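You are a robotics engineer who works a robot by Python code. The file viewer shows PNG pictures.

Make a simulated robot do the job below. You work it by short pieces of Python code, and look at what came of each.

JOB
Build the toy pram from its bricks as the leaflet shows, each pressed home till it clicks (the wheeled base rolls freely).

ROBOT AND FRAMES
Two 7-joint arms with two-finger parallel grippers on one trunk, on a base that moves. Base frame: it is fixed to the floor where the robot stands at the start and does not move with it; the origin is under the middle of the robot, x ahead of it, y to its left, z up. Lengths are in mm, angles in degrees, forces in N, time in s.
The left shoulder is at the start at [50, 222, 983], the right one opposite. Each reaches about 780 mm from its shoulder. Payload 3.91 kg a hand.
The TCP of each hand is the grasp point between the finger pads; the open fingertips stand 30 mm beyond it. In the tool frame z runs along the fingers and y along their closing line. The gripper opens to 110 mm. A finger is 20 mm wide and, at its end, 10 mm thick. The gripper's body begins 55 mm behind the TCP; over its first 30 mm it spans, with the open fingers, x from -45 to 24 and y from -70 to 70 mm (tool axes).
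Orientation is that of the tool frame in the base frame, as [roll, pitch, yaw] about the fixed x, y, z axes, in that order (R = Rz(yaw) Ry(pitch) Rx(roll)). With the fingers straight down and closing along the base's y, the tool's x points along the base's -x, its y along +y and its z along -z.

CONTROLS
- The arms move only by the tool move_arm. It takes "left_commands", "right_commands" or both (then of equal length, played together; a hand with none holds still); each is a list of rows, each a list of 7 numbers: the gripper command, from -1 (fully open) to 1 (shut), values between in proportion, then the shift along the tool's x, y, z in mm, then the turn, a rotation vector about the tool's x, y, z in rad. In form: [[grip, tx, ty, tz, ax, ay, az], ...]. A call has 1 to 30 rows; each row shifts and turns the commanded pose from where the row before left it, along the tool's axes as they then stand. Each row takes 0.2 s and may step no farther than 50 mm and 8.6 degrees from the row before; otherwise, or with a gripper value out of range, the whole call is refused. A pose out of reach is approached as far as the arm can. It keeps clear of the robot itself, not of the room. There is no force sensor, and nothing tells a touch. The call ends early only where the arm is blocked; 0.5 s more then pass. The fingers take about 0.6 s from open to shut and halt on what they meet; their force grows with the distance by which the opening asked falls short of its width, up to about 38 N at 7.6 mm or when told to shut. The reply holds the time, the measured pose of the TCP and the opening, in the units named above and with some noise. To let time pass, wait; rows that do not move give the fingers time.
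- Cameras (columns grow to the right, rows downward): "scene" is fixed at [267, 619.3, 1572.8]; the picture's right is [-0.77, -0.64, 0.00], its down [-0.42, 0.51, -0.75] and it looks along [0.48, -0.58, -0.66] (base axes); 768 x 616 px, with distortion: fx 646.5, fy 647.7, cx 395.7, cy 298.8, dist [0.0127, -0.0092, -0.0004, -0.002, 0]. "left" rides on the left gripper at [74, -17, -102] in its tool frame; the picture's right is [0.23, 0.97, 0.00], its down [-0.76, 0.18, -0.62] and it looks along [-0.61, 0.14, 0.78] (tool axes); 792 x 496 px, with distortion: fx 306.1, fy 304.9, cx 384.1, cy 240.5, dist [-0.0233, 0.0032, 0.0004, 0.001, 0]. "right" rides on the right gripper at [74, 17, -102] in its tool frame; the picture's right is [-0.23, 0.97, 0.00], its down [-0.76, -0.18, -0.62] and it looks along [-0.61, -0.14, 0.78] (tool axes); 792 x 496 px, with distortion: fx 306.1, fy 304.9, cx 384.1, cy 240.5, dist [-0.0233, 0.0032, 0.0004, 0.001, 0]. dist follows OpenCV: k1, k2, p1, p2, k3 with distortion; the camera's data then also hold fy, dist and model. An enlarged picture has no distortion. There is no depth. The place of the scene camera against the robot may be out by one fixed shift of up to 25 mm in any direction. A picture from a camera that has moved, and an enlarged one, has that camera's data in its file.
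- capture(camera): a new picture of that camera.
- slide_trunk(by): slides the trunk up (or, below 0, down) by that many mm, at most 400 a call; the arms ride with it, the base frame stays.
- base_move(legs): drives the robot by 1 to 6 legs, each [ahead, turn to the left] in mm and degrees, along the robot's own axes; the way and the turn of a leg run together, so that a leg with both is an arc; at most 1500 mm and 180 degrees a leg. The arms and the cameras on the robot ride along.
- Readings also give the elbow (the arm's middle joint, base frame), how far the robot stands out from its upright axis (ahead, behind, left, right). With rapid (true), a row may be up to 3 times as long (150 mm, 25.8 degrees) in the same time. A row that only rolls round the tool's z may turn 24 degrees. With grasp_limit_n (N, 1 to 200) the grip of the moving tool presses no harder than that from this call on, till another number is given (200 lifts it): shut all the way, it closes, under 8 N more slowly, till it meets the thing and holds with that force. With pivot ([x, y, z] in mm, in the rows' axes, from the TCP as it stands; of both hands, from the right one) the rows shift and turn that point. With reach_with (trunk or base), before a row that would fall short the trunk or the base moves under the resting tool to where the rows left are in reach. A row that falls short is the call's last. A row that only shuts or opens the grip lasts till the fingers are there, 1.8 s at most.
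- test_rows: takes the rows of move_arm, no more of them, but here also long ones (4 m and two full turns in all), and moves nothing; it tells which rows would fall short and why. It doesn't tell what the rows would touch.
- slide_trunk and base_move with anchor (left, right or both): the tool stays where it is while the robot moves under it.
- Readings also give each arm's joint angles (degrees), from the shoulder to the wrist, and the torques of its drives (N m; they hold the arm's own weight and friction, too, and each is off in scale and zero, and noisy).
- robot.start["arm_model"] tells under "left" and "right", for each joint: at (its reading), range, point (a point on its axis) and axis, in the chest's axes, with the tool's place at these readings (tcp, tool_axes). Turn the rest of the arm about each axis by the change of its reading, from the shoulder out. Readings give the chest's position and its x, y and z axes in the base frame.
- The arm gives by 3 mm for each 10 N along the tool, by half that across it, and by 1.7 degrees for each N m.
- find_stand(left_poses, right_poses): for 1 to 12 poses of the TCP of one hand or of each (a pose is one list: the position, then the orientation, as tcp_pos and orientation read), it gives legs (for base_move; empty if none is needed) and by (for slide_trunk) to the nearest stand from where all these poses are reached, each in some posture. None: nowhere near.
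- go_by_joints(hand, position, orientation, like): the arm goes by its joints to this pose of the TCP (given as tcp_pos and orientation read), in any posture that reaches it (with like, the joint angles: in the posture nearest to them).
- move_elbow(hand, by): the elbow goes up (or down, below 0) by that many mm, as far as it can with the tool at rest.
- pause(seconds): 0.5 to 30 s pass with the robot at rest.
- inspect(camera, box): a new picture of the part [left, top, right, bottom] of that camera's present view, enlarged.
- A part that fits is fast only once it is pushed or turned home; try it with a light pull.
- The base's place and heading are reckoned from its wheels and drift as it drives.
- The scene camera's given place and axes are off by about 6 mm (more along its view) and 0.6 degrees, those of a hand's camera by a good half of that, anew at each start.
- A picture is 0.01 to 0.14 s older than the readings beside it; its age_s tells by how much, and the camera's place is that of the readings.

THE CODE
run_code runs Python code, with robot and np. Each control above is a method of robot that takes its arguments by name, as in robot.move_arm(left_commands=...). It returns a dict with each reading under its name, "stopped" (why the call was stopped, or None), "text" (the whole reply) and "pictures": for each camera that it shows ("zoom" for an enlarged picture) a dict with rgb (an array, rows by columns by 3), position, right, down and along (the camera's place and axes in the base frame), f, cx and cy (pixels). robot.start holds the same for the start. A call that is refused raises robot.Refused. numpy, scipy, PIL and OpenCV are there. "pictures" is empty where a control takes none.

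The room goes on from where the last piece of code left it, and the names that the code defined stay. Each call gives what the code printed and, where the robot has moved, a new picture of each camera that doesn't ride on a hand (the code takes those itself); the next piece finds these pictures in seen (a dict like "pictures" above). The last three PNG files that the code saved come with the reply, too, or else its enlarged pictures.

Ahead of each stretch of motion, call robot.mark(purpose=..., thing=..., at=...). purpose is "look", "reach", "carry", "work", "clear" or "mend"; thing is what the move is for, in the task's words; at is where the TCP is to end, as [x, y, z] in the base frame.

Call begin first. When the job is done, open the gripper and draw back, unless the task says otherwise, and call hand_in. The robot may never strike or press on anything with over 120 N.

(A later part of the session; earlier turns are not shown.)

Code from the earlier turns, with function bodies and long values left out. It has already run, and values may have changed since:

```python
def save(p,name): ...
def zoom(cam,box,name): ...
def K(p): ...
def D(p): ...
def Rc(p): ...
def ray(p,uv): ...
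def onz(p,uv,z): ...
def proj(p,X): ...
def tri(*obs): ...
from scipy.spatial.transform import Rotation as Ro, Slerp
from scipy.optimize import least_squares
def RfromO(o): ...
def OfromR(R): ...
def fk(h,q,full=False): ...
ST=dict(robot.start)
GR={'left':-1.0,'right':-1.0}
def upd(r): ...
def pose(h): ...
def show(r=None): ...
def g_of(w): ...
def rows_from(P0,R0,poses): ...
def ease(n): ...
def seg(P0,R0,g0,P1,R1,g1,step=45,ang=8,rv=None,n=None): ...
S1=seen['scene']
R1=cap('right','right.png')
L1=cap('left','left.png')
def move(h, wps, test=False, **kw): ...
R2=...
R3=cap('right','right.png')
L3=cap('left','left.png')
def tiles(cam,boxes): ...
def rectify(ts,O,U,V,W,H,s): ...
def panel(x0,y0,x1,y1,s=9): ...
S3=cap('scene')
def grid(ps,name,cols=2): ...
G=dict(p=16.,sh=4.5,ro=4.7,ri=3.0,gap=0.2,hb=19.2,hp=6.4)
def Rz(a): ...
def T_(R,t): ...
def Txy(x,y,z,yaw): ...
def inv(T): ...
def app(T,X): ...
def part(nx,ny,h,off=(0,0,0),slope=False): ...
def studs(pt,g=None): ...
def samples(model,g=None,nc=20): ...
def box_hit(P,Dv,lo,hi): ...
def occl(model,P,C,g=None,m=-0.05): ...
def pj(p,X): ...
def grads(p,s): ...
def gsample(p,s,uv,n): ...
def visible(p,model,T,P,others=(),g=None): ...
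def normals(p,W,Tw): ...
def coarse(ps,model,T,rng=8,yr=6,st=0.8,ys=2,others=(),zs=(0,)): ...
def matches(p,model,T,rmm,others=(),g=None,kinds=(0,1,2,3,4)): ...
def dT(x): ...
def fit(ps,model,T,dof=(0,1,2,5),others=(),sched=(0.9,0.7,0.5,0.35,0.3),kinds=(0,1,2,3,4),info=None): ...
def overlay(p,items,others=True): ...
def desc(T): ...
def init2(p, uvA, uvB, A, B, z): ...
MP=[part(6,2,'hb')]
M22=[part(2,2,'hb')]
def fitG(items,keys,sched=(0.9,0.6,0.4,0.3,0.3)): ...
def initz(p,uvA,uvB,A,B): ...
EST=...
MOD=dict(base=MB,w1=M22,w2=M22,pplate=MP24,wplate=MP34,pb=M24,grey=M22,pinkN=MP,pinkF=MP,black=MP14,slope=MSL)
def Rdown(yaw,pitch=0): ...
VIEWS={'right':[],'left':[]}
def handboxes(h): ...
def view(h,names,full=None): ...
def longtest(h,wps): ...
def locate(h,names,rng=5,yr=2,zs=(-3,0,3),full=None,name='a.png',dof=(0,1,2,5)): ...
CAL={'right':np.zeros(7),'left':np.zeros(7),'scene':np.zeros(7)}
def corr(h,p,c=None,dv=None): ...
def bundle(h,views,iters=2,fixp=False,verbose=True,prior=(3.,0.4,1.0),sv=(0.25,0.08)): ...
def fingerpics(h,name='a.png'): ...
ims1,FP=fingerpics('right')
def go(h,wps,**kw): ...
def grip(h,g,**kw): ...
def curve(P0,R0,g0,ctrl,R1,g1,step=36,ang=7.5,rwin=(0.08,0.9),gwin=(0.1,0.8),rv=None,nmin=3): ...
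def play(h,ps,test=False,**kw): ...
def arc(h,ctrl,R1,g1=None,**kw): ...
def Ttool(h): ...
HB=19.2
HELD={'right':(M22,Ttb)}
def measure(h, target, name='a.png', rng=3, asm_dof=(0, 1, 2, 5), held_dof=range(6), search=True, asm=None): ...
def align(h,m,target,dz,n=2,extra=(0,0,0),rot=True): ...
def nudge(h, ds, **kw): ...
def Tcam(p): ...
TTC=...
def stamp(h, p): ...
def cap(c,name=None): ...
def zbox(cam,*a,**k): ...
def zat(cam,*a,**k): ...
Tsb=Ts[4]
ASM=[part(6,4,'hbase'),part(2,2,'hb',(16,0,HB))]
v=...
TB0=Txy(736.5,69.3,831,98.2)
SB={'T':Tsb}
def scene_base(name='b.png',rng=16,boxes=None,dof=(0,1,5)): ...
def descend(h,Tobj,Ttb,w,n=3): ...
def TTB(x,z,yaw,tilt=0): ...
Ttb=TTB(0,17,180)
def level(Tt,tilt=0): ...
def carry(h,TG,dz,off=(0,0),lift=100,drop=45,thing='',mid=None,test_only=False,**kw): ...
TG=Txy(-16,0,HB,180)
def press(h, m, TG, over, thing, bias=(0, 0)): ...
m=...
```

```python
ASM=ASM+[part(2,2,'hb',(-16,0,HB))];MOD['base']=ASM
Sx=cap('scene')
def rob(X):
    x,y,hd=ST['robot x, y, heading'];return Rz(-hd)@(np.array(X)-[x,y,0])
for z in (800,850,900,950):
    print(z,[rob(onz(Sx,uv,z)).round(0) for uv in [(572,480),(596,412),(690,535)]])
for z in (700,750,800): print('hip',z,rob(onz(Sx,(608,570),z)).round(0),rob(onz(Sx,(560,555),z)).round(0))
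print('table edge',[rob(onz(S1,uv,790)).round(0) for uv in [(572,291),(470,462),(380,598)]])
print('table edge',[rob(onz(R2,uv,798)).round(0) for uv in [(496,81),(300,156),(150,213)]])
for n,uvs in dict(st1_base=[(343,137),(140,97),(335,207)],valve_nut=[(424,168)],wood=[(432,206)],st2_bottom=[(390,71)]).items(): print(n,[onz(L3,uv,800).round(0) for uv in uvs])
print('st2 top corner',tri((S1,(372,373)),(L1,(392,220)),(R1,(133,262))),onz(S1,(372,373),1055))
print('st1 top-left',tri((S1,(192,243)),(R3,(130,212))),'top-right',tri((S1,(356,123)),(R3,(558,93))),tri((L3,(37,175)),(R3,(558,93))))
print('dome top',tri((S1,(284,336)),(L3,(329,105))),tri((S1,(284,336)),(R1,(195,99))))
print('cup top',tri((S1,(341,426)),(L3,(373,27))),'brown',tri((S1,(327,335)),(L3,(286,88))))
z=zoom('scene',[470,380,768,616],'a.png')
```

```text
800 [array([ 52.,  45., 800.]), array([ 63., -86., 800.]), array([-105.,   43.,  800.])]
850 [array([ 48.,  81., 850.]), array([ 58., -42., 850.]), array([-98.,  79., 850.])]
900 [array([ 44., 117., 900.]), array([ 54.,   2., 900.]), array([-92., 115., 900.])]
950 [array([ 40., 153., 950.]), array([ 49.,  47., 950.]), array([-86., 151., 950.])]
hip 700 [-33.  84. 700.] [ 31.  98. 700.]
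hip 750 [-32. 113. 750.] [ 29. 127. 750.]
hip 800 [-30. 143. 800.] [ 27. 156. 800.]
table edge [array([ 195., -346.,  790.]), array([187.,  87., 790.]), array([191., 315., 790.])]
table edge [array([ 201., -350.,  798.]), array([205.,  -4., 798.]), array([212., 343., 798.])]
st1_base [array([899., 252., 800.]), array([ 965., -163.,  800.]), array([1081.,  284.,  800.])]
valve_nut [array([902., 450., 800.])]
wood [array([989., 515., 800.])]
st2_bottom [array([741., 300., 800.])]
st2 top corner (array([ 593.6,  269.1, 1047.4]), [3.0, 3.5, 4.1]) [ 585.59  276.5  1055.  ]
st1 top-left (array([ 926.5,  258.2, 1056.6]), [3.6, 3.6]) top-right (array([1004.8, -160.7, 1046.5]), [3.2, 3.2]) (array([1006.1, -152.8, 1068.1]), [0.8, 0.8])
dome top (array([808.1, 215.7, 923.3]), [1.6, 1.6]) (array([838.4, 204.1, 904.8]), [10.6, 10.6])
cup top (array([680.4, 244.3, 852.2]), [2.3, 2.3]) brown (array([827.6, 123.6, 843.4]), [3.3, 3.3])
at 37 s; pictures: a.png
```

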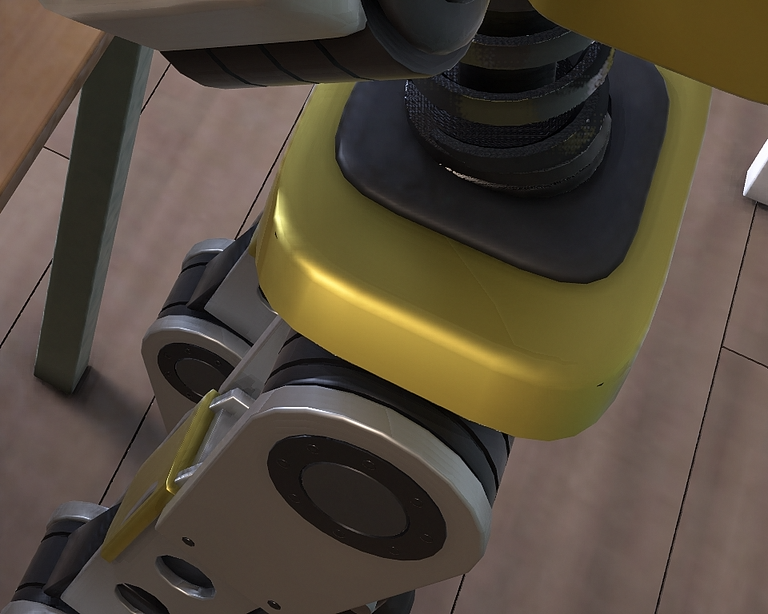

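```python
def play2(psl,psr,test=False,**kw):
    n=max(len(psl),len(psr));psl=psl+[psl[-1]]*(n-len(psl));psr=psr+[psr[-1]]*(n-len(psr))
    rl=rows_from(*pose('left'),psl);rr=rows_from(*pose('right'),psr)
    if test: return robot.test_rows(left_commands=rl[:30],right_commands=rr[:30])['text'],n
    for i in range(0,n,30):
        r=upd(robot.move_arm(left_commands=rl[i:i+30],right_commands=rr[i:i+30],**kw))
        if r['stopped']: print('STOPPED',r['stopped']);break
    GR['left']=psl[-1][2];GR['right']=psr[-1][2];show();return r
def release(h,up,w):
    R=pose(h)[1];d=R.T@np.array([0,0,up/2.])
    upd(robot.move_arm(**{h+'_commands':[[GR[h],*map(float,d),0,0,0]]*2+[[g_of(w),0,0,0,0,0,0]]}));GR[h]=g_of(w);print(h,'released',ST[h+'_tcp_pos'],ST[h+'_grip_width'],ST['stopped'])
robot.mark(purpose='clear',thing='second white 2x2 brick',at=[660.,-90.,1000.])
release('right',9.5,50)
P0=pose('right')[0]
psr=arc('right',[P0+[0,0,110],[660,-90,1000]],Rdown(110),g_of(84),rwin=(0.3,0.95),gwin=(0.3,0.9))
Pl=pose('left')[0]
psl=arc('left',[[700,520,1220]],Rdown(290),rv=np.radians([0,0,-102.]),rwin=(0,1),ang=8.2)
psl[-1]=(psl[-1][0],psl[-1][1],-1)
print(OfromR(psl[-1][1]),len(psl),len(psr));t=play2(psl,psr,test=True);print(t)
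if 'every' in t[0]:
    play2(psl,psr)
    L4=cap('left','left.png')
```

```text
right released [740.3, 43.7, 867.3] 49.9 None
[179.98  -0.1  -70.2 ] 14 8
('every row is in reach', 14)
left [700.2, 521.2, 1221.4] [179.7, 0.0, -70.1] w 110.0 q [145.8, 66.7, -128.6, 84.3, -71.6, 106.2, -64.8] elb [422.2, 525.8, 1325.3]
right [658.4, -89.7, 998.7] [179.7, -0.2, 109.9] w 83.7 q [108.7, 46.7, -118.1, 138.7, -92.4, 70.9, -12.7] elb [670.2, -365.4, 1282.9]
t 41.2 base [356.6, 27.1, 7.9] chest [356.9, 24.4, 1221.7] stopped None
at 41 s; pictures: scene, left.png
```

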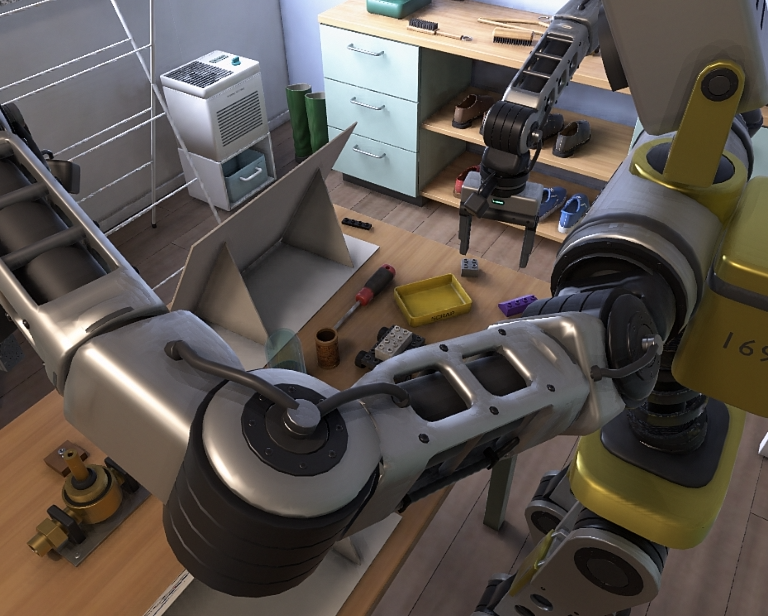

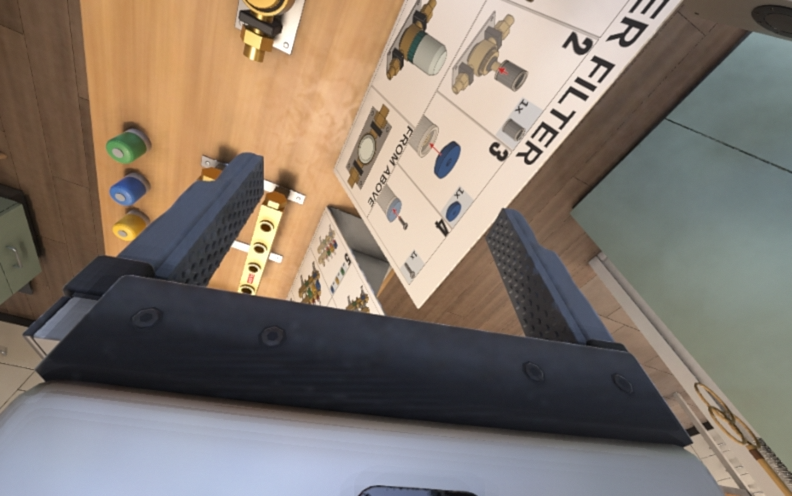

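```python
robot.mark(purpose='reach',thing='first pink 2x6 brick',at=[928.,360.,835.])
upd(robot.base_move(legs=[[0,-24]]));show()
ps=arc('left',[[900,400,1180],[905,385,1030]],Rdown(-23.4),rwin=(0,0.7))
print(np.array([np.r_[p[0],OfromR(p[1])[2]] for p in ps]));t=play('left',ps,test=True);print(t)
L5=cap('left','left.png')
```

```text
left [868.5, 342.0, 1220.1] [179.7, 0.0, -93.6] w 110.0 q [145.7, 66.6, -128.5, 84.1, -71.6, 106.2, -65.0] elb [620.7, 458.4, 1325.4]
right [588.7, -201.6, 997.9] [179.6, -0.2, 86.3] w 83.7 q [108.7, 46.8, -118.1, 138.7, -92.4, 70.9, -12.8] elb [491.8, -453.0, 1284.7]
t 43.1 base [355.3, 23.4, -15.4] chest [356.8, 24.3, 1221.7] stopped None
[[ 871.78  347.97 1215.52  -89.64]
 [ 877.32  357.7  1205.66  -82.44]
 [ 882.23  365.85 1194.17  -75.24]
 [ 886.47  372.42 1181.45  -68.03]
 [ 890.08  377.56 1167.91  -60.83]
 [ 893.12  381.45 1153.82  -53.63]
 [ 895.69  384.29 1139.39  -46.43]
 [ 897.84  386.24 1124.74  -39.23]
 [ 899.63  387.44 1109.96  -32.03]
 [ 901.12  388.01 1095.12  -24.82]
 [ 903.42  387.55 1064.43  -23.4 ]
 [ 904.62  385.96 1040.32  -23.4 ]
 [ 905.    385.   1030.    -23.4 ]]
('every row is in reach', 13)
at 43 s; pictures: scene, left.png
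```

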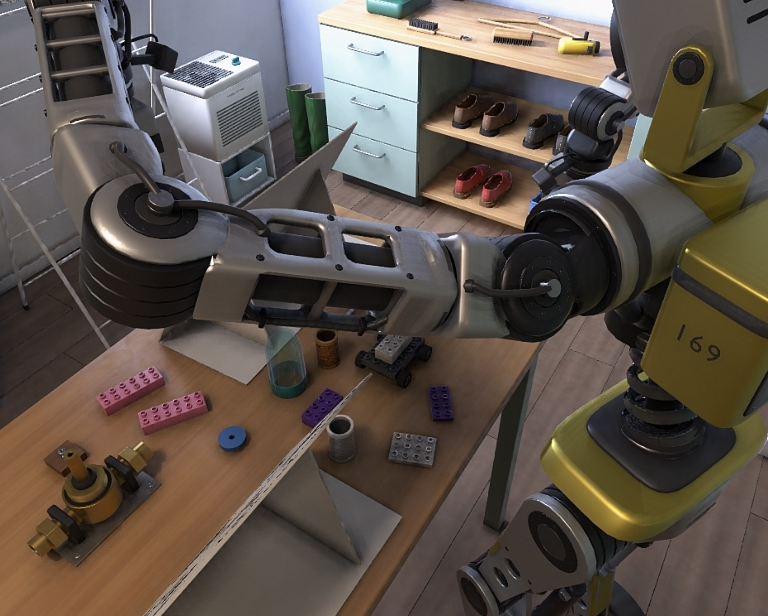

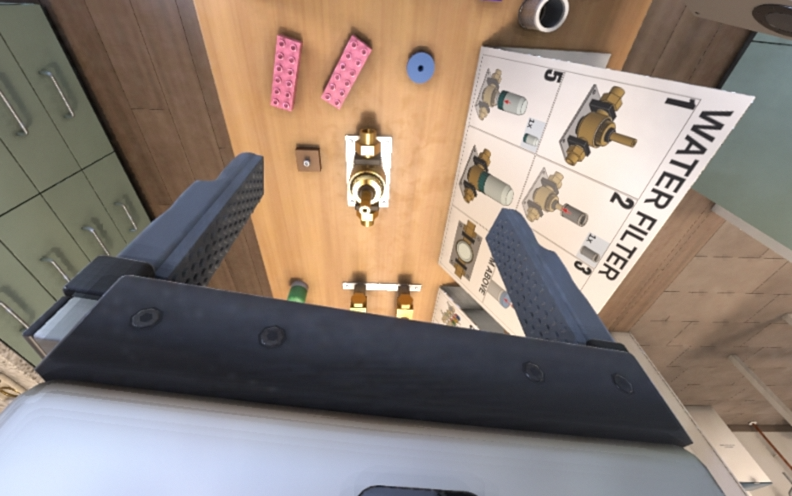

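```python
CAL['left']=np.zeros(7)
v=locate('left',['pinkN','pinkF'],rng=9,zs=(-8,-4,0,4,8),name='a.png');v['cal']=CAL['left'].copy()
for n,T in v['T'].items(): EST[n]=T
play('left',ps)
v=locate('left',['pinkN','pinkF'],rng=9,zs=(-8,-4,0,4,8),name='b.png');v['cal']=CAL['left'].copy()
```

```text
pinkN xyz [920.64 361.78 824.42] tilt 0.00 0.00 yaw 66.52 n 673 rms 0.105
pinkF xyz [1008.07  377.37  823.99] tilt 0.00 0.00 yaw 81.62 n 727 rms 0.108
left at [ 905.7  387.1 1028.3] err [ 0.7  2.1 -1.7] rot err [ 0.05 -0.13 -0.3 ] w 110.0 t 46.1 q [115.2, 74.1, -122.9, 81.9, -82.2, 82.5, -2.7] elb [630.3, 468.6, 1251.9] chest z 1221.4
pinkN xyz [923.18 361.35 824.56] tilt 0.00 0.00 yaw 66.45 n 713 rms 0.073
pinkF failed need at least one array to concatenate
at 46 s; pictures: scene, a.png, b.png
```

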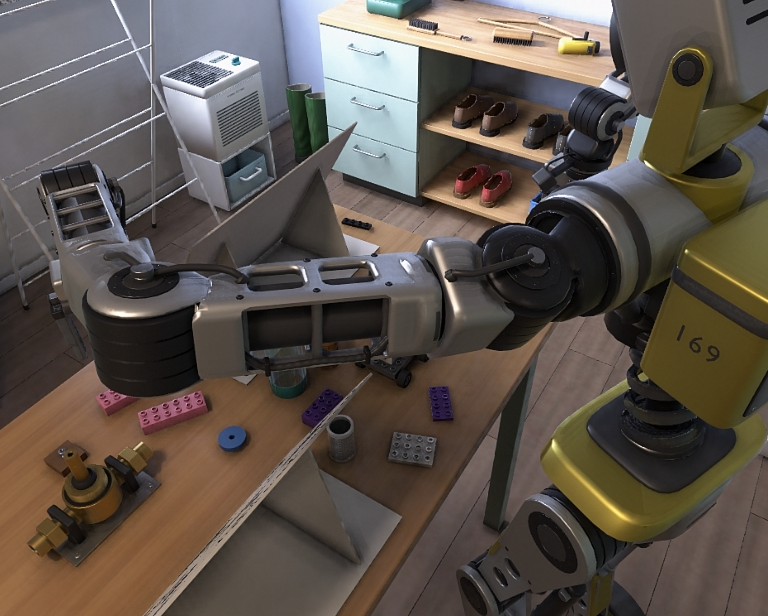

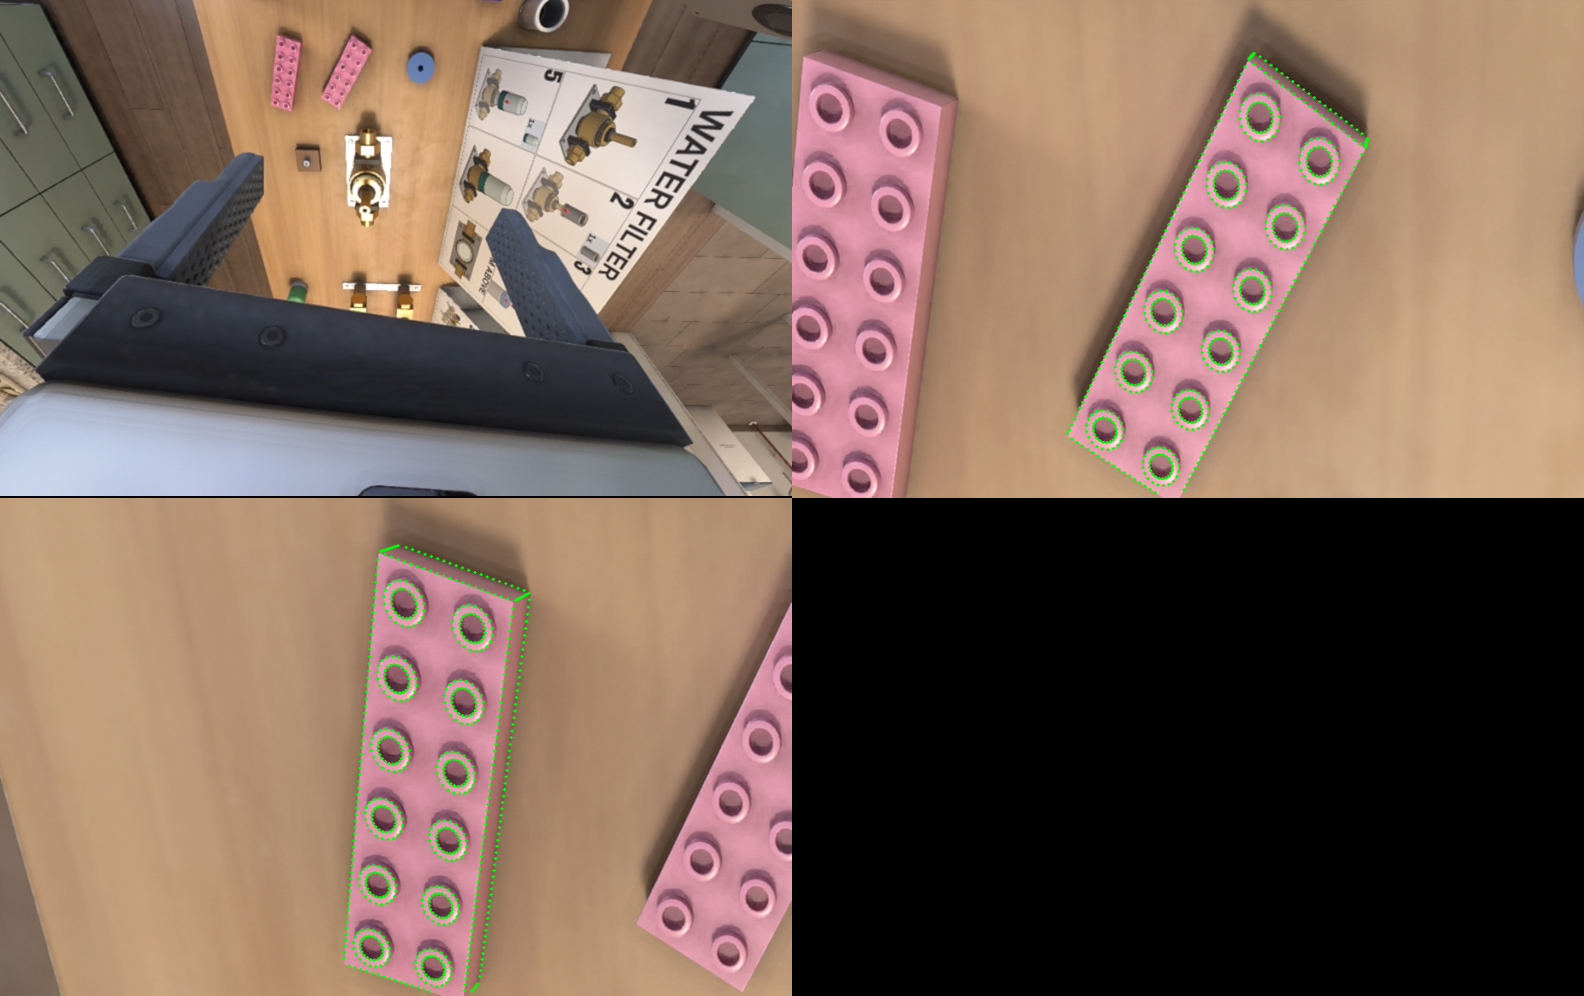

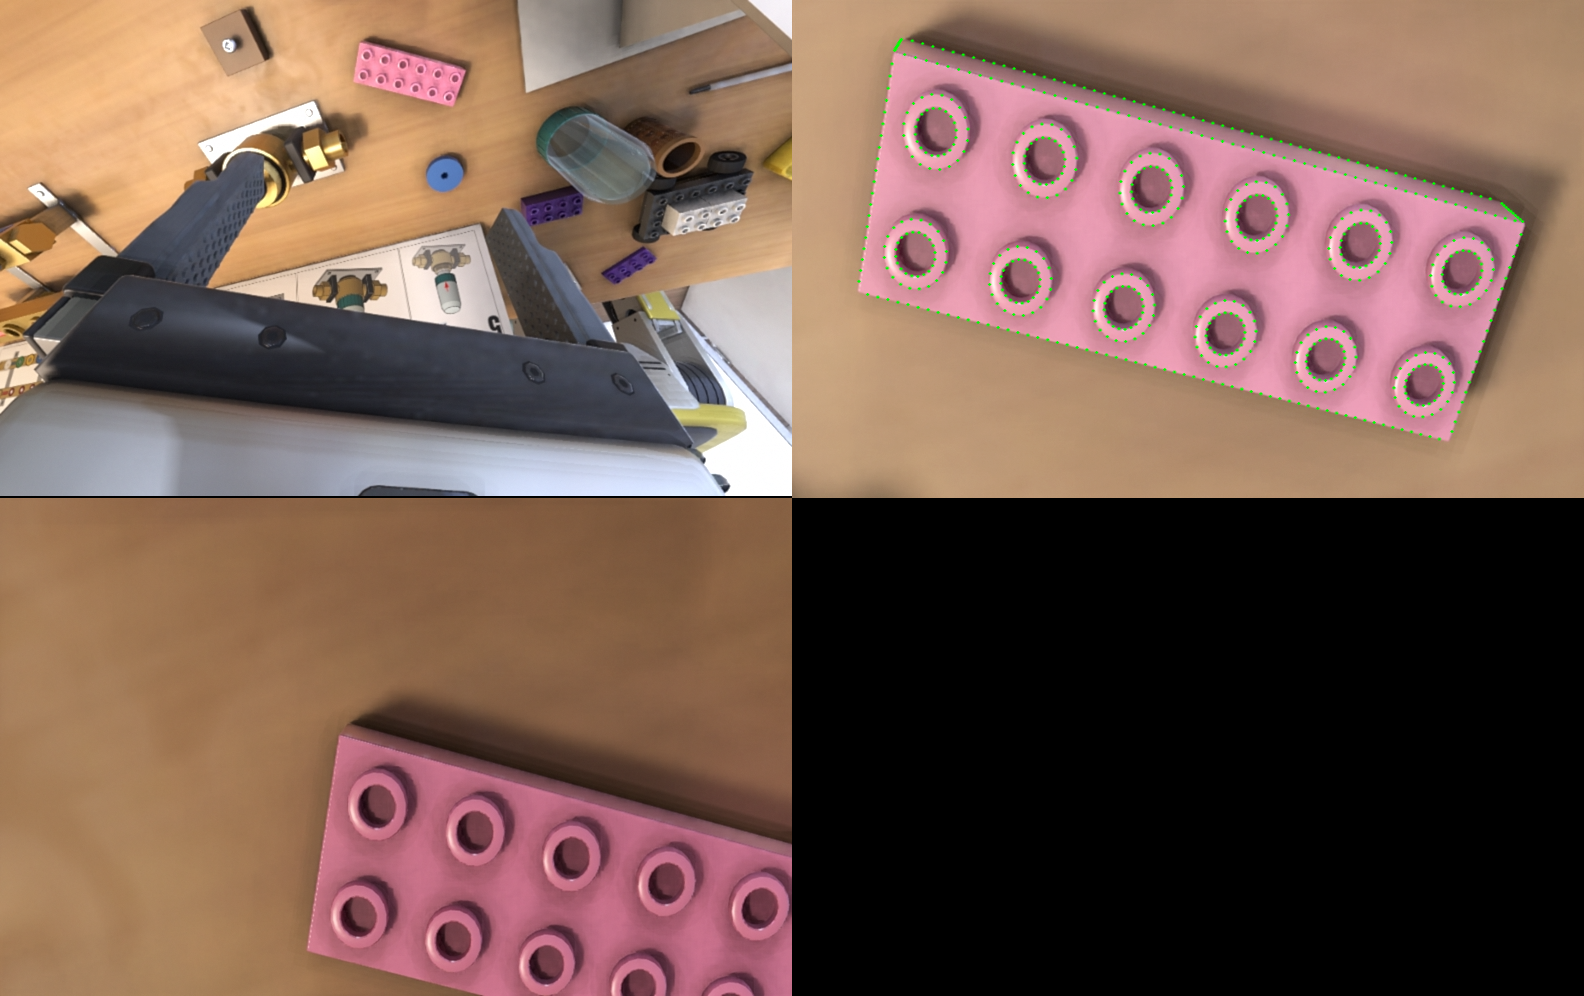

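```python
v['pics'].pop('pinkF')
for n,T in v['T'].items(): EST[n]=T
full=v['full'];bx=handboxes('left')
for n in('pb',):
    p=zbox('left',full,MOD[n],Txy(0,0,7,0)@EST[n]);p['boxes']=bx;T=coarse([p],MOD[n],Txy(0,0,7,0)@EST[n],rng=8,yr=2,zs=(-4,0,4));T=fit([p],MOD[n],T);print(n,desc(T));v['pics'][n]=[p];v['T'][n]=T
v0=VIEWS['left'][0];v0['T']={}
for n in('pinkN','pinkF','pb'):
    T=coarse(v0['pics'][n],MOD[n],Txy(0,0,7,0)@EST[n] if n=='pb' else EST[n],rng=9,yr=2,zs=(-4,0,4));v0['T'][n]=fit(v0['pics'][n],MOD[n],T);print(n,desc(v0['T'][n]))
c,sc,To=bundle('left',VIEWS['left'],fixp=True,sv=(1.2,0.12),prior=(3.5,0.4,0.3))
CAL['left']=c
ims,FPL=fingerpics('left');ims2,FPR=fingerpics('right');grid(ims+ims2,'a.png')
```

```text
pb xyz [752.45 212.61 827.24] tilt 0.00 0.00 yaw 7.05
pinkN xyz [927.29 363.22 828.47] tilt 0.00 0.00 yaw 66.24
pinkF xyz [1014.94  378.59  828.35] tilt 0.00 0.00 yaw 81.30
pb xyz [756.   214.63 824.84] tilt 0.00 0.00 yaw 6.96
cal [ 0.22  1.19  0.91  0.42 -0.15 -0.17  0.07] +- [1.31 2.31 2.81 0.08 0.23 0.29 0.13] pitch 15.999999934083075 +- 0.00015999967645608467
  pb xyz [752.41 212.13 823.82] tilt 0.00 0.00 yaw 7.16
  pinkF xyz [1011.51  377.07  823.6 ] tilt 0.00 0.00 yaw 81.65
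  pinkN xyz [923.95 361.49 823.98] tilt 0.00 0.00 yaw 66.51
[[-0.12 -0.65 -0.36  0.07  0.15 -0.04]
 [-0.73  1.    0.63  0.   -0.12  0.02]
 [ 0.88 -0.22 -0.17 -0.04 -0.05 -0.  ]]
at 46 s; pictures: a.png
```

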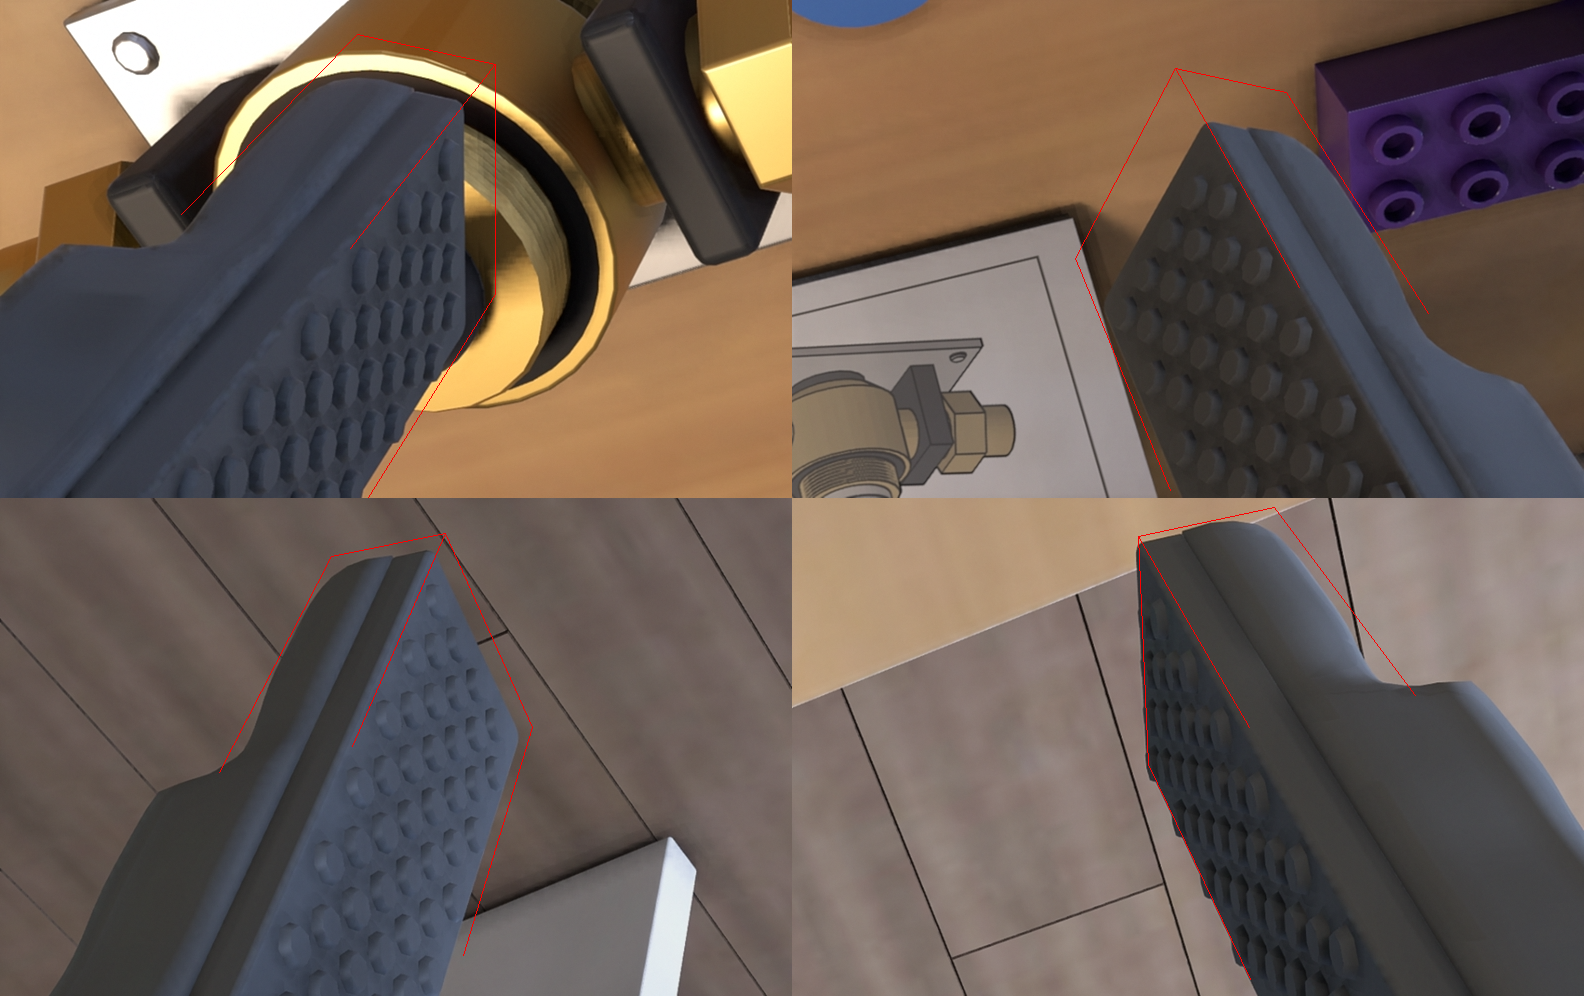

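```python
def rig(h,p):
    q={k:p[k] for k in('rgb','f','cx','cy')};T=TTC[h];q['position']=T[:3,3];q['right'],q['down'],q['along']=T[:3,:3].T;q['_g1']=None;return q
FO={'left':[(FPL[0],110.,-1,1,(463,100)),(FPL[0],110.,-1,-1,(464,335)),(FPL[1],110.,1,1,(416,122)),(FPL[1],110.,1,-1,(315,308))],
    'right':[(FPR[0],83.7,-1,1,(431,51)),(FPR[0],83.7,-1,-1,(518,240)),(FPR[1],83.7,1,1,(346,46)),(FPR[1],83.7,1,-1,(355,277)),(FP[0],55.7,-1,1,(433,35)),(FP[0],55.7,-1,-1,(511,224)),(FP[1],55.7,1,1,(366,37))]}
def fres(h,c,a,b):
    return np.concatenate([pj(corr(h,rig(h,p),c),np.array([[sx*a,sg*(w/2+b),30.]]))[0]-uv for p,w,sg,sx,uv in FO[h]])
def f(x):
    r=[]
    for i,h in enumerate(('left','right')):
        c=CAL[h].copy();c[:6]=x[6*i:6*i+6];r+=[fres(h,c,x[12],x[13])/2.,(c[3:6]-CAL[h][3:6])/0.15]
    r.append([(x[12]-10)/0.3]);return np.concatenate(r)
s=least_squares(f,np.r_[CAL['left'][:6],CAL['right'][:6],10,0.7]);print(s.x,np.sqrt(np.diag(np.linalg.inv(s.jac.T@s.jac))));print(s.fun*2)
for i,h in enumerate(('left','right')):
    print(h,'camera shift in tool axes: old',TTC[h][:3,:3]@CAL[h][:3],'new',TTC[h][:3,:3]@s.x[6*i:6*i+3])
FSOL=s.x
```

```text
[-0.1  -2.99  4.6   0.45 -0.12 -0.3  -1.74  1.2  -1.77 -0.28  0.1  -0.19  9.96  1.27] [0.44 0.4  0.88 0.15 0.15 0.08 0.41 0.46 1.31 0.15 0.14 0.08 0.09 0.33]
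[-0.48  1.55  0.46 -0.53  2.28 -2.07 -2.4   0.97  0.31  0.4  -1.69 -0.67 -1.72 -0.2  -0.61 -0.43  3.11  0.67 -4.49  0.78 -2.31 -0.36  4.39  0.18  1.5  -0.02
 -0.65  0.71 -0.29]
left camera shift in tool axes: old [-1.41  0.56 -0.03] new [-0.54  0.02  5.47]
right camera shift in tool axes: old [-1.   -2.81 -0.68] new [ 0.56 -1.66 -2.14]
at 46 s; pictures: none, as the robot has not moved
```

```python
CAL['left'][:6]=FSOL[:6];CAL['right'][:6]=FSOL[6:12];ZT=799.8
for n in('pinkN','pinkF','pb'): EST[n]=To[n].copy();EST[n][2,3]=ZT+19.2
for n in('grey','slope','w1','w2'):
    if n in EST: EST[n][2,3]=ZT+19.2
for n in('pplate','wplate','black'): EST[n][2,3]=ZT+6.2
TB0[2,3]=832.3;EST['base'][2,3]=832.3
Ttb=TTB(-5,13.8,-90);Tg=EST['pinkN']@inv(Ttb);print(desc(Tg))
Pt=Tg[:3,3]+[0,0,36]
ps=arc('left',[Pt+[0,0,70],Pt],Tg[:3,:3],step=32)
t=play('left',ps,test=True);print(t)
if 'every' in t[0]:
    play('left',ps)
    v=locate('left',['pinkN']);v['cal']=CAL['left'].copy();print('in tool',desc(inv(Ttool('left'))@v['T']['pinkN']))
```

```text
xyz [928.53 359.5  832.8 ] tilt 180.00 0.00 yaw -23.49
('every row is in reach', 7)
left at [927.3 357.7 872.9] err [-1.23 -1.8   4.1 ] rot err [ 0.   -0.    0.39] w 110.0 t 47.9 q [89.2, 60.7, -123.1, 68.4, -76.6, 58.7, -3.6] elb [686.1, 423.8, 1210.8] chest z 1221.4
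pinkN xyz [924.17 362.07 819.08] tilt 0.00 0.00 yaw 66.84 n 715 rms 0.050
in tool xyz [-4.6  -2.79 53.82] tilt 180.00 0.00 yaw -89.94
at 48 s; pictures: scene, a.png
```

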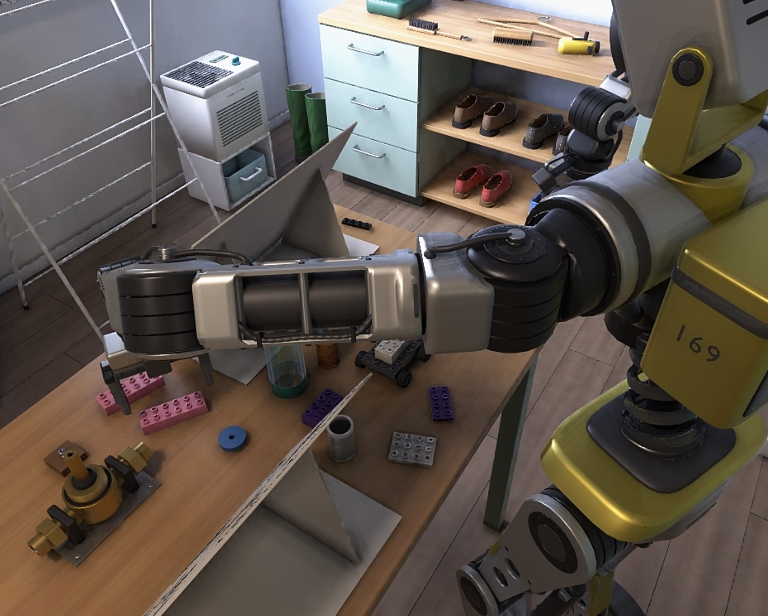

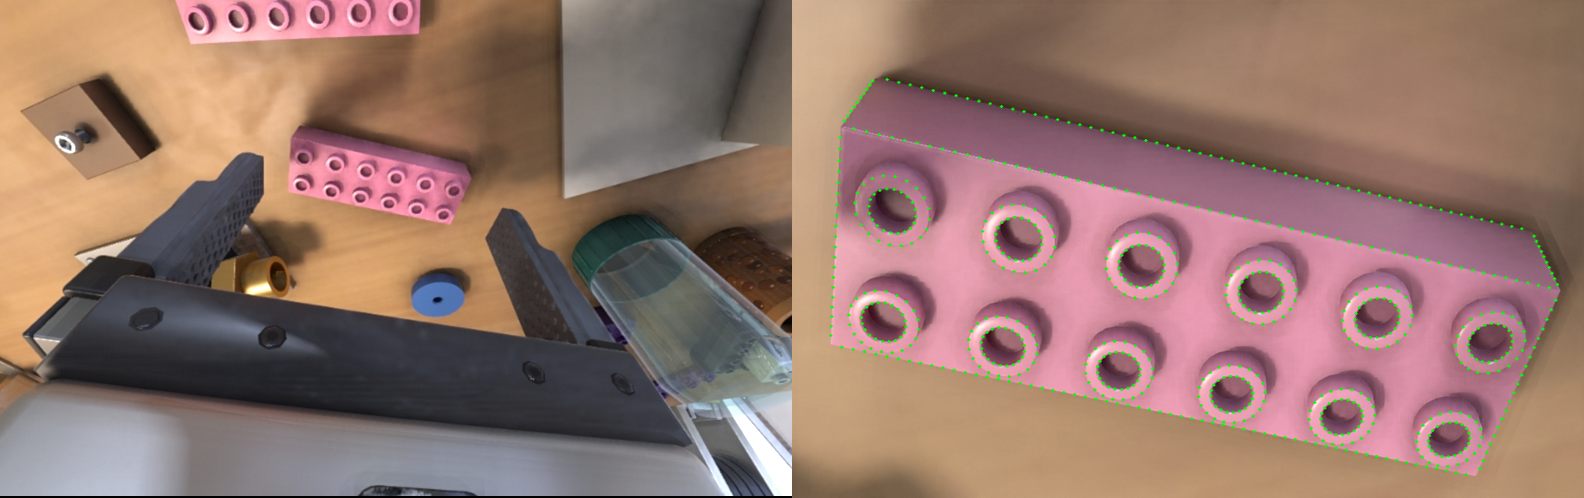

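```python
descend('left',v['T']['pinkN'],Ttb,110)
v=locate('left',['pinkN'],rng=3,zs=(0,));v['cal']=CAL['left'].copy();Tm=inv(Ttool('left'))@v['T']['pinkN'];print('in tool',desc(Tm))
if abs(Tm[1,3])<4 and abs(Tm[2,3]-13.8)<2.5:
    grip('left',1.0);Tm[1,3]=0;HELD['left']=(MP,Tm)
# simple clearance check
def quad_d(X,A,B,C):
    u=B-A;w=C-A;w=w-u*(w@u)/(u@u);s=np.clip((X-A)@u/(u@u),0,1);t=np.clip((X-A)@w/(w@w),0,1)
    return np.linalg.norm(X-(A+s[:,None]*u+t[:,None]*w),axis=1)
def cyl_d(X,c,r,top):
    return np.hypot(np.maximum(np.linalg.norm(X[:,:2]-c,axis=1)-r,0),np.maximum(X[:,2]-top,0))
a=lambda *x:np.array(x,float)
OBS={'st1':lambda X:quad_d(X,a(927,258,1057),a(1005,-160,1057),a(1078,286,800)),
     'st2':lambda X:quad_d(X,a(590,272,1055),a(537,695,1055),a(741,295,800)),
     'dome':lambda X:cyl_d(X,a(829,209),30,922),'brown':lambda X:cyl_d(X,a(818,133),19,855),'cup':lambda X:cyl_d(X,a(679,246),19,858),
     'valve':lambda X:np.minimum(cyl_d(X,a(895,530),45,935),cyl_d(X,a(902,465),22,860)),'wood':lambda X:cyl_d(X,a(990,515),35,845),
     'tray':lambda X:quad_d(X,a(765,-22,822),a(706,-127,822),a(840,-64,822))}
def boxpts(lo,hi,n=5):
    g=np.stack(np.meshgrid(*[np.linspace(l,h,n) for l,h in zip(lo,hi)]),-1).reshape(-1,3);return g
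def handpts(h,w):
    sy=17 if h=='right' else -17;w=w/2
    an=np.arange(12)*np.pi/6;ring=lambda r,z:np.c_[r*np.cos(an),r*np.sin(an),np.full(12,z)]
    return np.vstack([boxpts((-10,w,8),(10,w+11,30),3),boxpts((-10,-w-11,8),(10,-w,30),3),boxpts((-11,w,-55),(11,w+19,8),3),boxpts((-11,-w-19,-55),(11,-w,8),3),boxpts((-45,-72,-105),(26,72,-55),7),
       boxpts((55,sy-25,-130),(98,sy+25,-90),3)]+[ring(48,z) for z in(-110,-135,-160)]+[ring(60,z) for z in(-190,-220)])
def clear(h,ps,held=None):
    out={}
    for P,R,g in ps:
        X=handpts(h,held[2] if held else (1-g)*55)
        if held:
            pt=held[0][0];X=np.vstack([X,app(held[1],boxpts((-pt['nx']*8,-pt['ny']*8,-G[pt['h']]),(pt['nx']*8,pt['ny']*8,0),4))])
        X=X@R.T+P
        for k,fn in OBS.items(): out[k]=min(out.get(k,1e9),fn(X).min())
    print('clearance',{k:int(d) for k,d in out.items() if d<90})
EST['base']=Txy(737,60,832.3,98)
TG=Txy(0,16,2*HB,0)
ps=carry('left',TG,16,lift=170,drop=120,mid=[a(760,380,1050),a(760,150,1070)],test_only=True,rwin=(0.2,0.8))
clear('left',ps,HELD['left']+(96,))
```

```text
left at [929.3 361.9 831.5] err [ 0.54  1.79 -1.38] rot err [-0.04 -0.09  0.06] w 110.0 t 48.9 q [81.9, 57.0, -121.8, 61.6, -73.7, 54.2, -7.0] elb [697.2, 409.9, 1187.9] chest z 1221.4
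pinkN xyz [924.09 362.68 818.5 ] tilt 0.00 0.00 yaw 66.81 n 680 rms 0.057
in tool xyz [-5.12  1.33 12.99] tilt -179.90 -0.00 yaw -89.91
left grip 94.8 [929.3, 361.9, 831.3] None
[[ 928.41  361.97  850.54 -179.9    -0.1   -23.1 ]
 [ 922.16  361.95  884.95 -179.9    -0.1   -23.1 ]
 [ 910.03  360.52  917.72 -179.9    -0.1   -23.1 ]
 [ 892.82  355.93  947.81 -179.9    -0.1   -22.35]
 [ 871.99  346.48  974.25 -179.91   -0.1   -19.21]
 [ 849.54  331.06  996.14 -179.92   -0.1   -16.07]
 [ 827.54  309.7  1012.92 -179.93   -0.11  -12.92]
 [ 807.53  283.48 1024.52 -179.94   -0.11   -9.78]
 [ 790.14  253.88 1031.24 -179.95   -0.11   -6.64]
 [ 775.4   222.23 1033.45 -179.96   -0.11   -3.5 ]
 [ 762.99  189.58 1031.25 -179.97   -0.11   -0.36]
 [ 752.56  156.89 1024.39 -179.98   -0.1     2.78]
 [ 743.79  125.36 1012.08 -179.99   -0.1     5.92]
 [ 736.52   96.93  993.12  180.     -0.1     8.09]
 [ 730.9    74.85  966.71  180.     -0.1     8.09]
 [ 727.37   62.14  934.43  180.     -0.1     8.09]
 [ 726.3    58.79  910.2   180.     -0.1     8.09]
 [ 726.2    58.49  899.7   180.     -0.1     8.09]]
('every row is in reach', 18)
clearance {'st1': 42, 'dome': 55, 'brown': 73, 'valve': 32, 'wood': 62, 'tray': 57}
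at 50 s; pictures: scene, a.png
```

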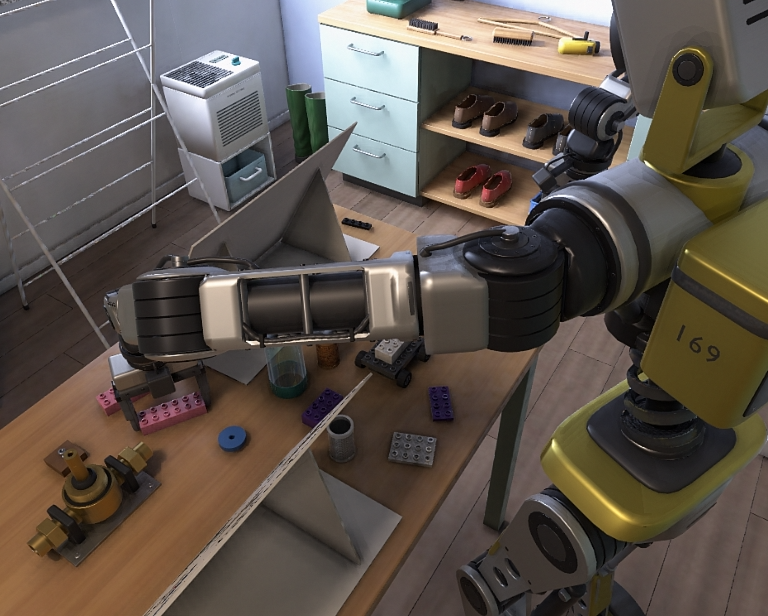

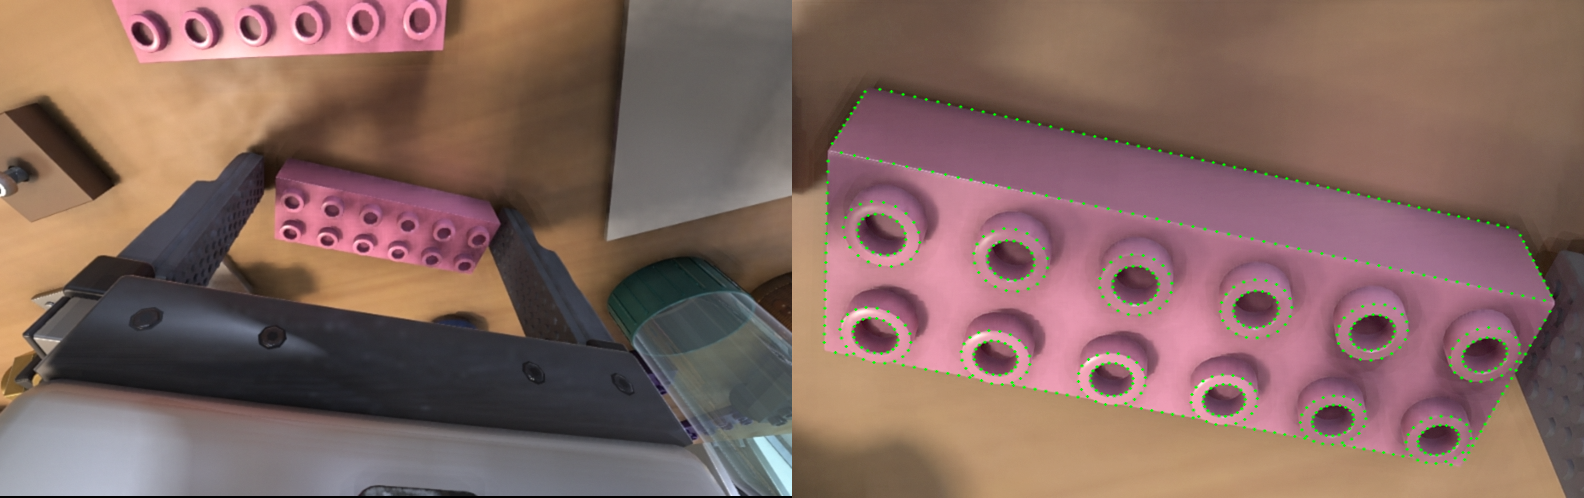

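```python
carry('left',TG,16,lift=170,drop=120,mid=[a(760,380,1050),a(760,150,1070)],rwin=(0.2,0.8),thing='first pink 2x6 brick')
m=measure('left',TG,rng=6)
```

```text
left at [725.   61.  900.6] err [-1.2   2.51  0.9 ] rot err [ 0.06  0.31 -0.39] w 94.8 t 54.0 q [92.9, 36.8, -121.1, 118.5, -102.7, 63.4, 107.5] elb [747.9, 312.7, 1223.6] chest z 1221.6
held in tool xyz [-5.26 -0.3  12.84] tilt -179.94 -0.00 yaw -89.93 n 638 rms 0.083
base xyz [738.18  61.05 832.16] tilt 0.00 0.00 yaw 97.74 n 1331 rms 0.103
held vs target xyz [ 2.06  2.38 17.22] tilt 0.26 -0.10 yaw -0.11
at 54 s; pictures: scene, a.png
```

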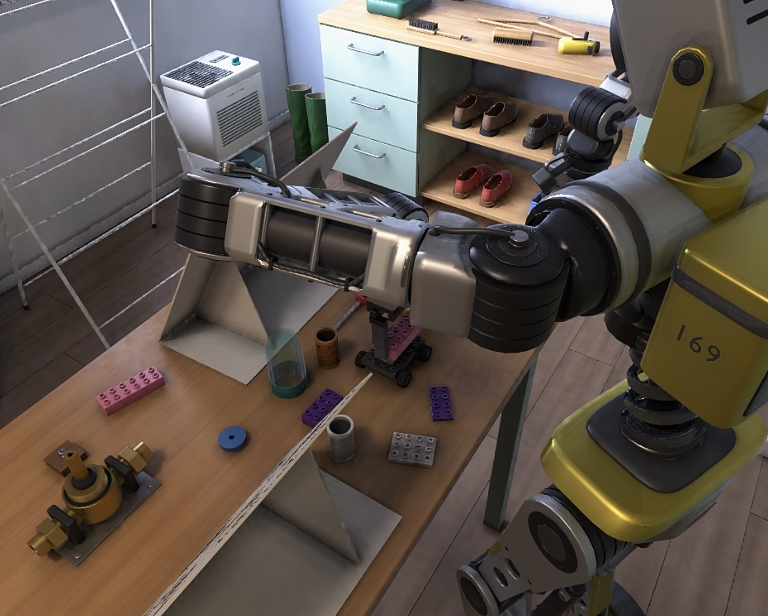

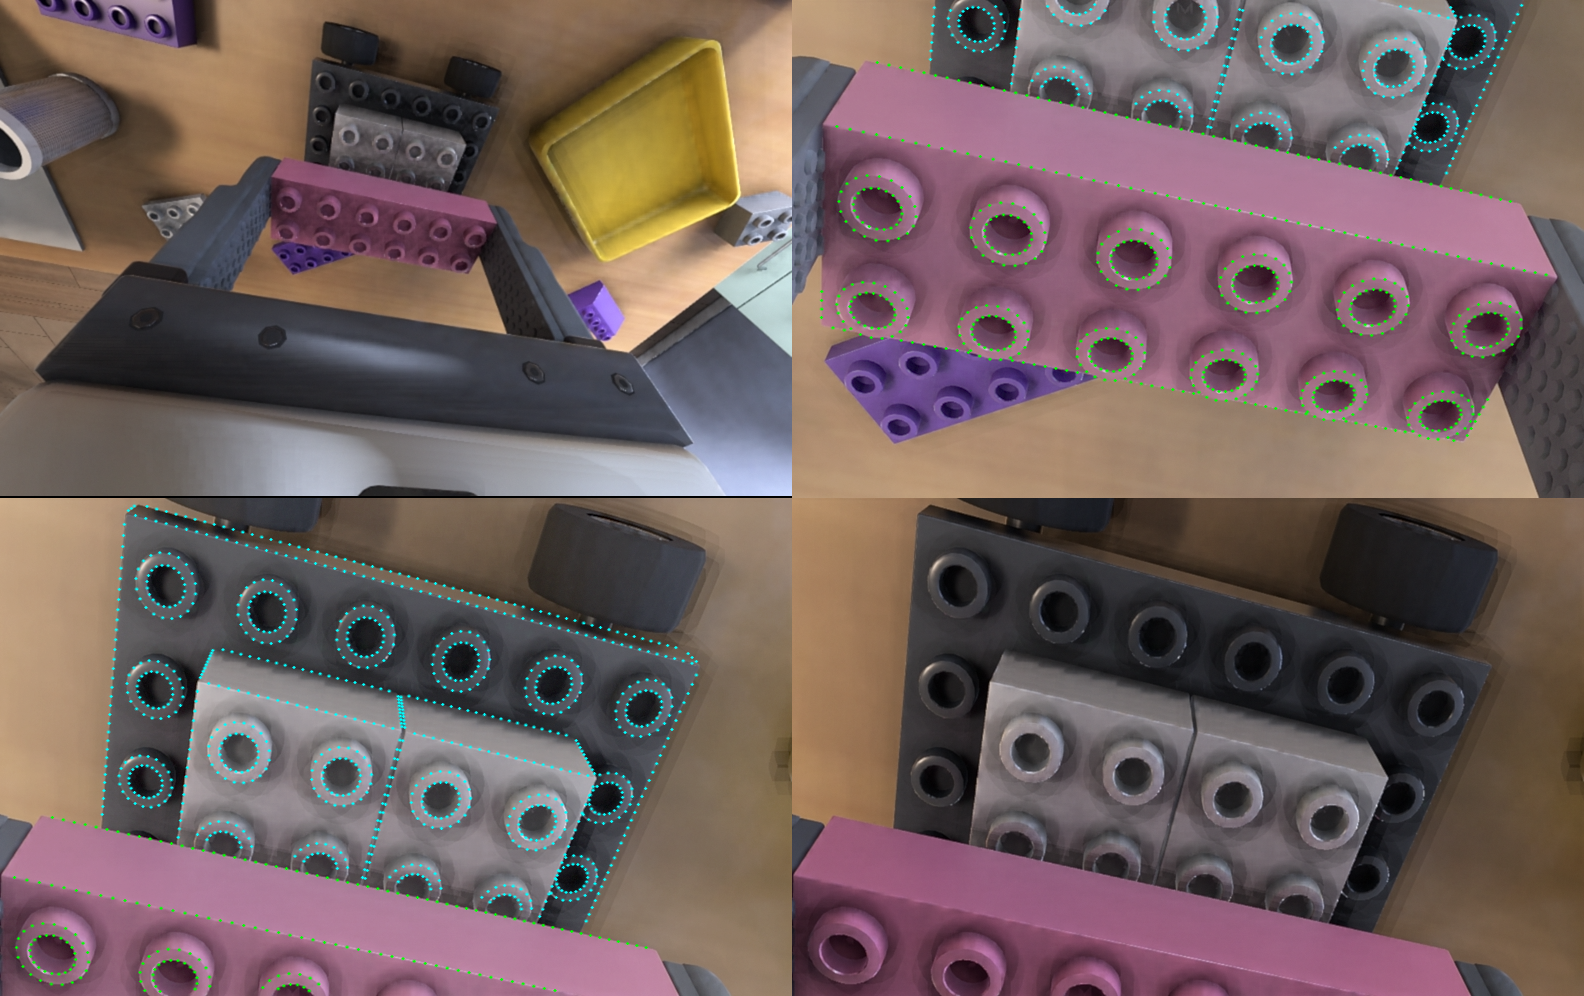

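```python
align('left',m,TG,7)
m=measure('left',TG)
if np.abs(m['E'][:2,3]).max()<1.3:
    print(ST['left_joint torques'])
    press('left',m,TG,10,'first pink 2x6 brick')
    m=measure('left',TG,name='b.png',asm_dof=range(6))
```

```text
left at [729.6  59.5 890.7] err [2.03 0.19 0.3 ] rot err [-0.18 -0.17  0.09] w 94.8 t 54.7 q [91.5, 36.3, -121.4, 116.8, -104.0, 62.3, 107.2] elb [754.4, 311.2, 1216.9] chest z 1221.6
held in tool xyz [-5.24 -0.29 12.82] tilt -179.92 -0.02 yaw -89.94 n 640 rms 0.087
base xyz [738.94  61.49 832.56] tilt 0.00 0.00 yaw 97.90 n 1165 rms 0.101
held vs target xyz [-0.44 -1.28  6.91] tilt -0.12 0.22 yaw -0.06
[11.24, 0.02, 4.8, 1.96, -0.13, -0.14, 0.12]
left asked [ -1.33   0.26 -16.91] went [-1.6 -5.  -7.6] at [728.   54.5 883.1] [179.9, -0.6, 7.9] w 94.8 stopped None t 56.2 tq [2.73, -0.74, -1.08, -0.38, -0.19, -0.32, 0.03]
held in tool xyz [-5.24 -0.28 12.81] tilt -179.88 0.01 yaw -89.93 n 624 rms 0.091
base xyz [738.86  58.3  832.23] tilt 0.10 -0.16 yaw 97.84 n 743 rms 0.107
held vs target xyz [-1.92  0.45 -0.42] tilt -0.58 0.26 yaw -0.01
at 56 s; pictures: scene, a.png, b.png
```

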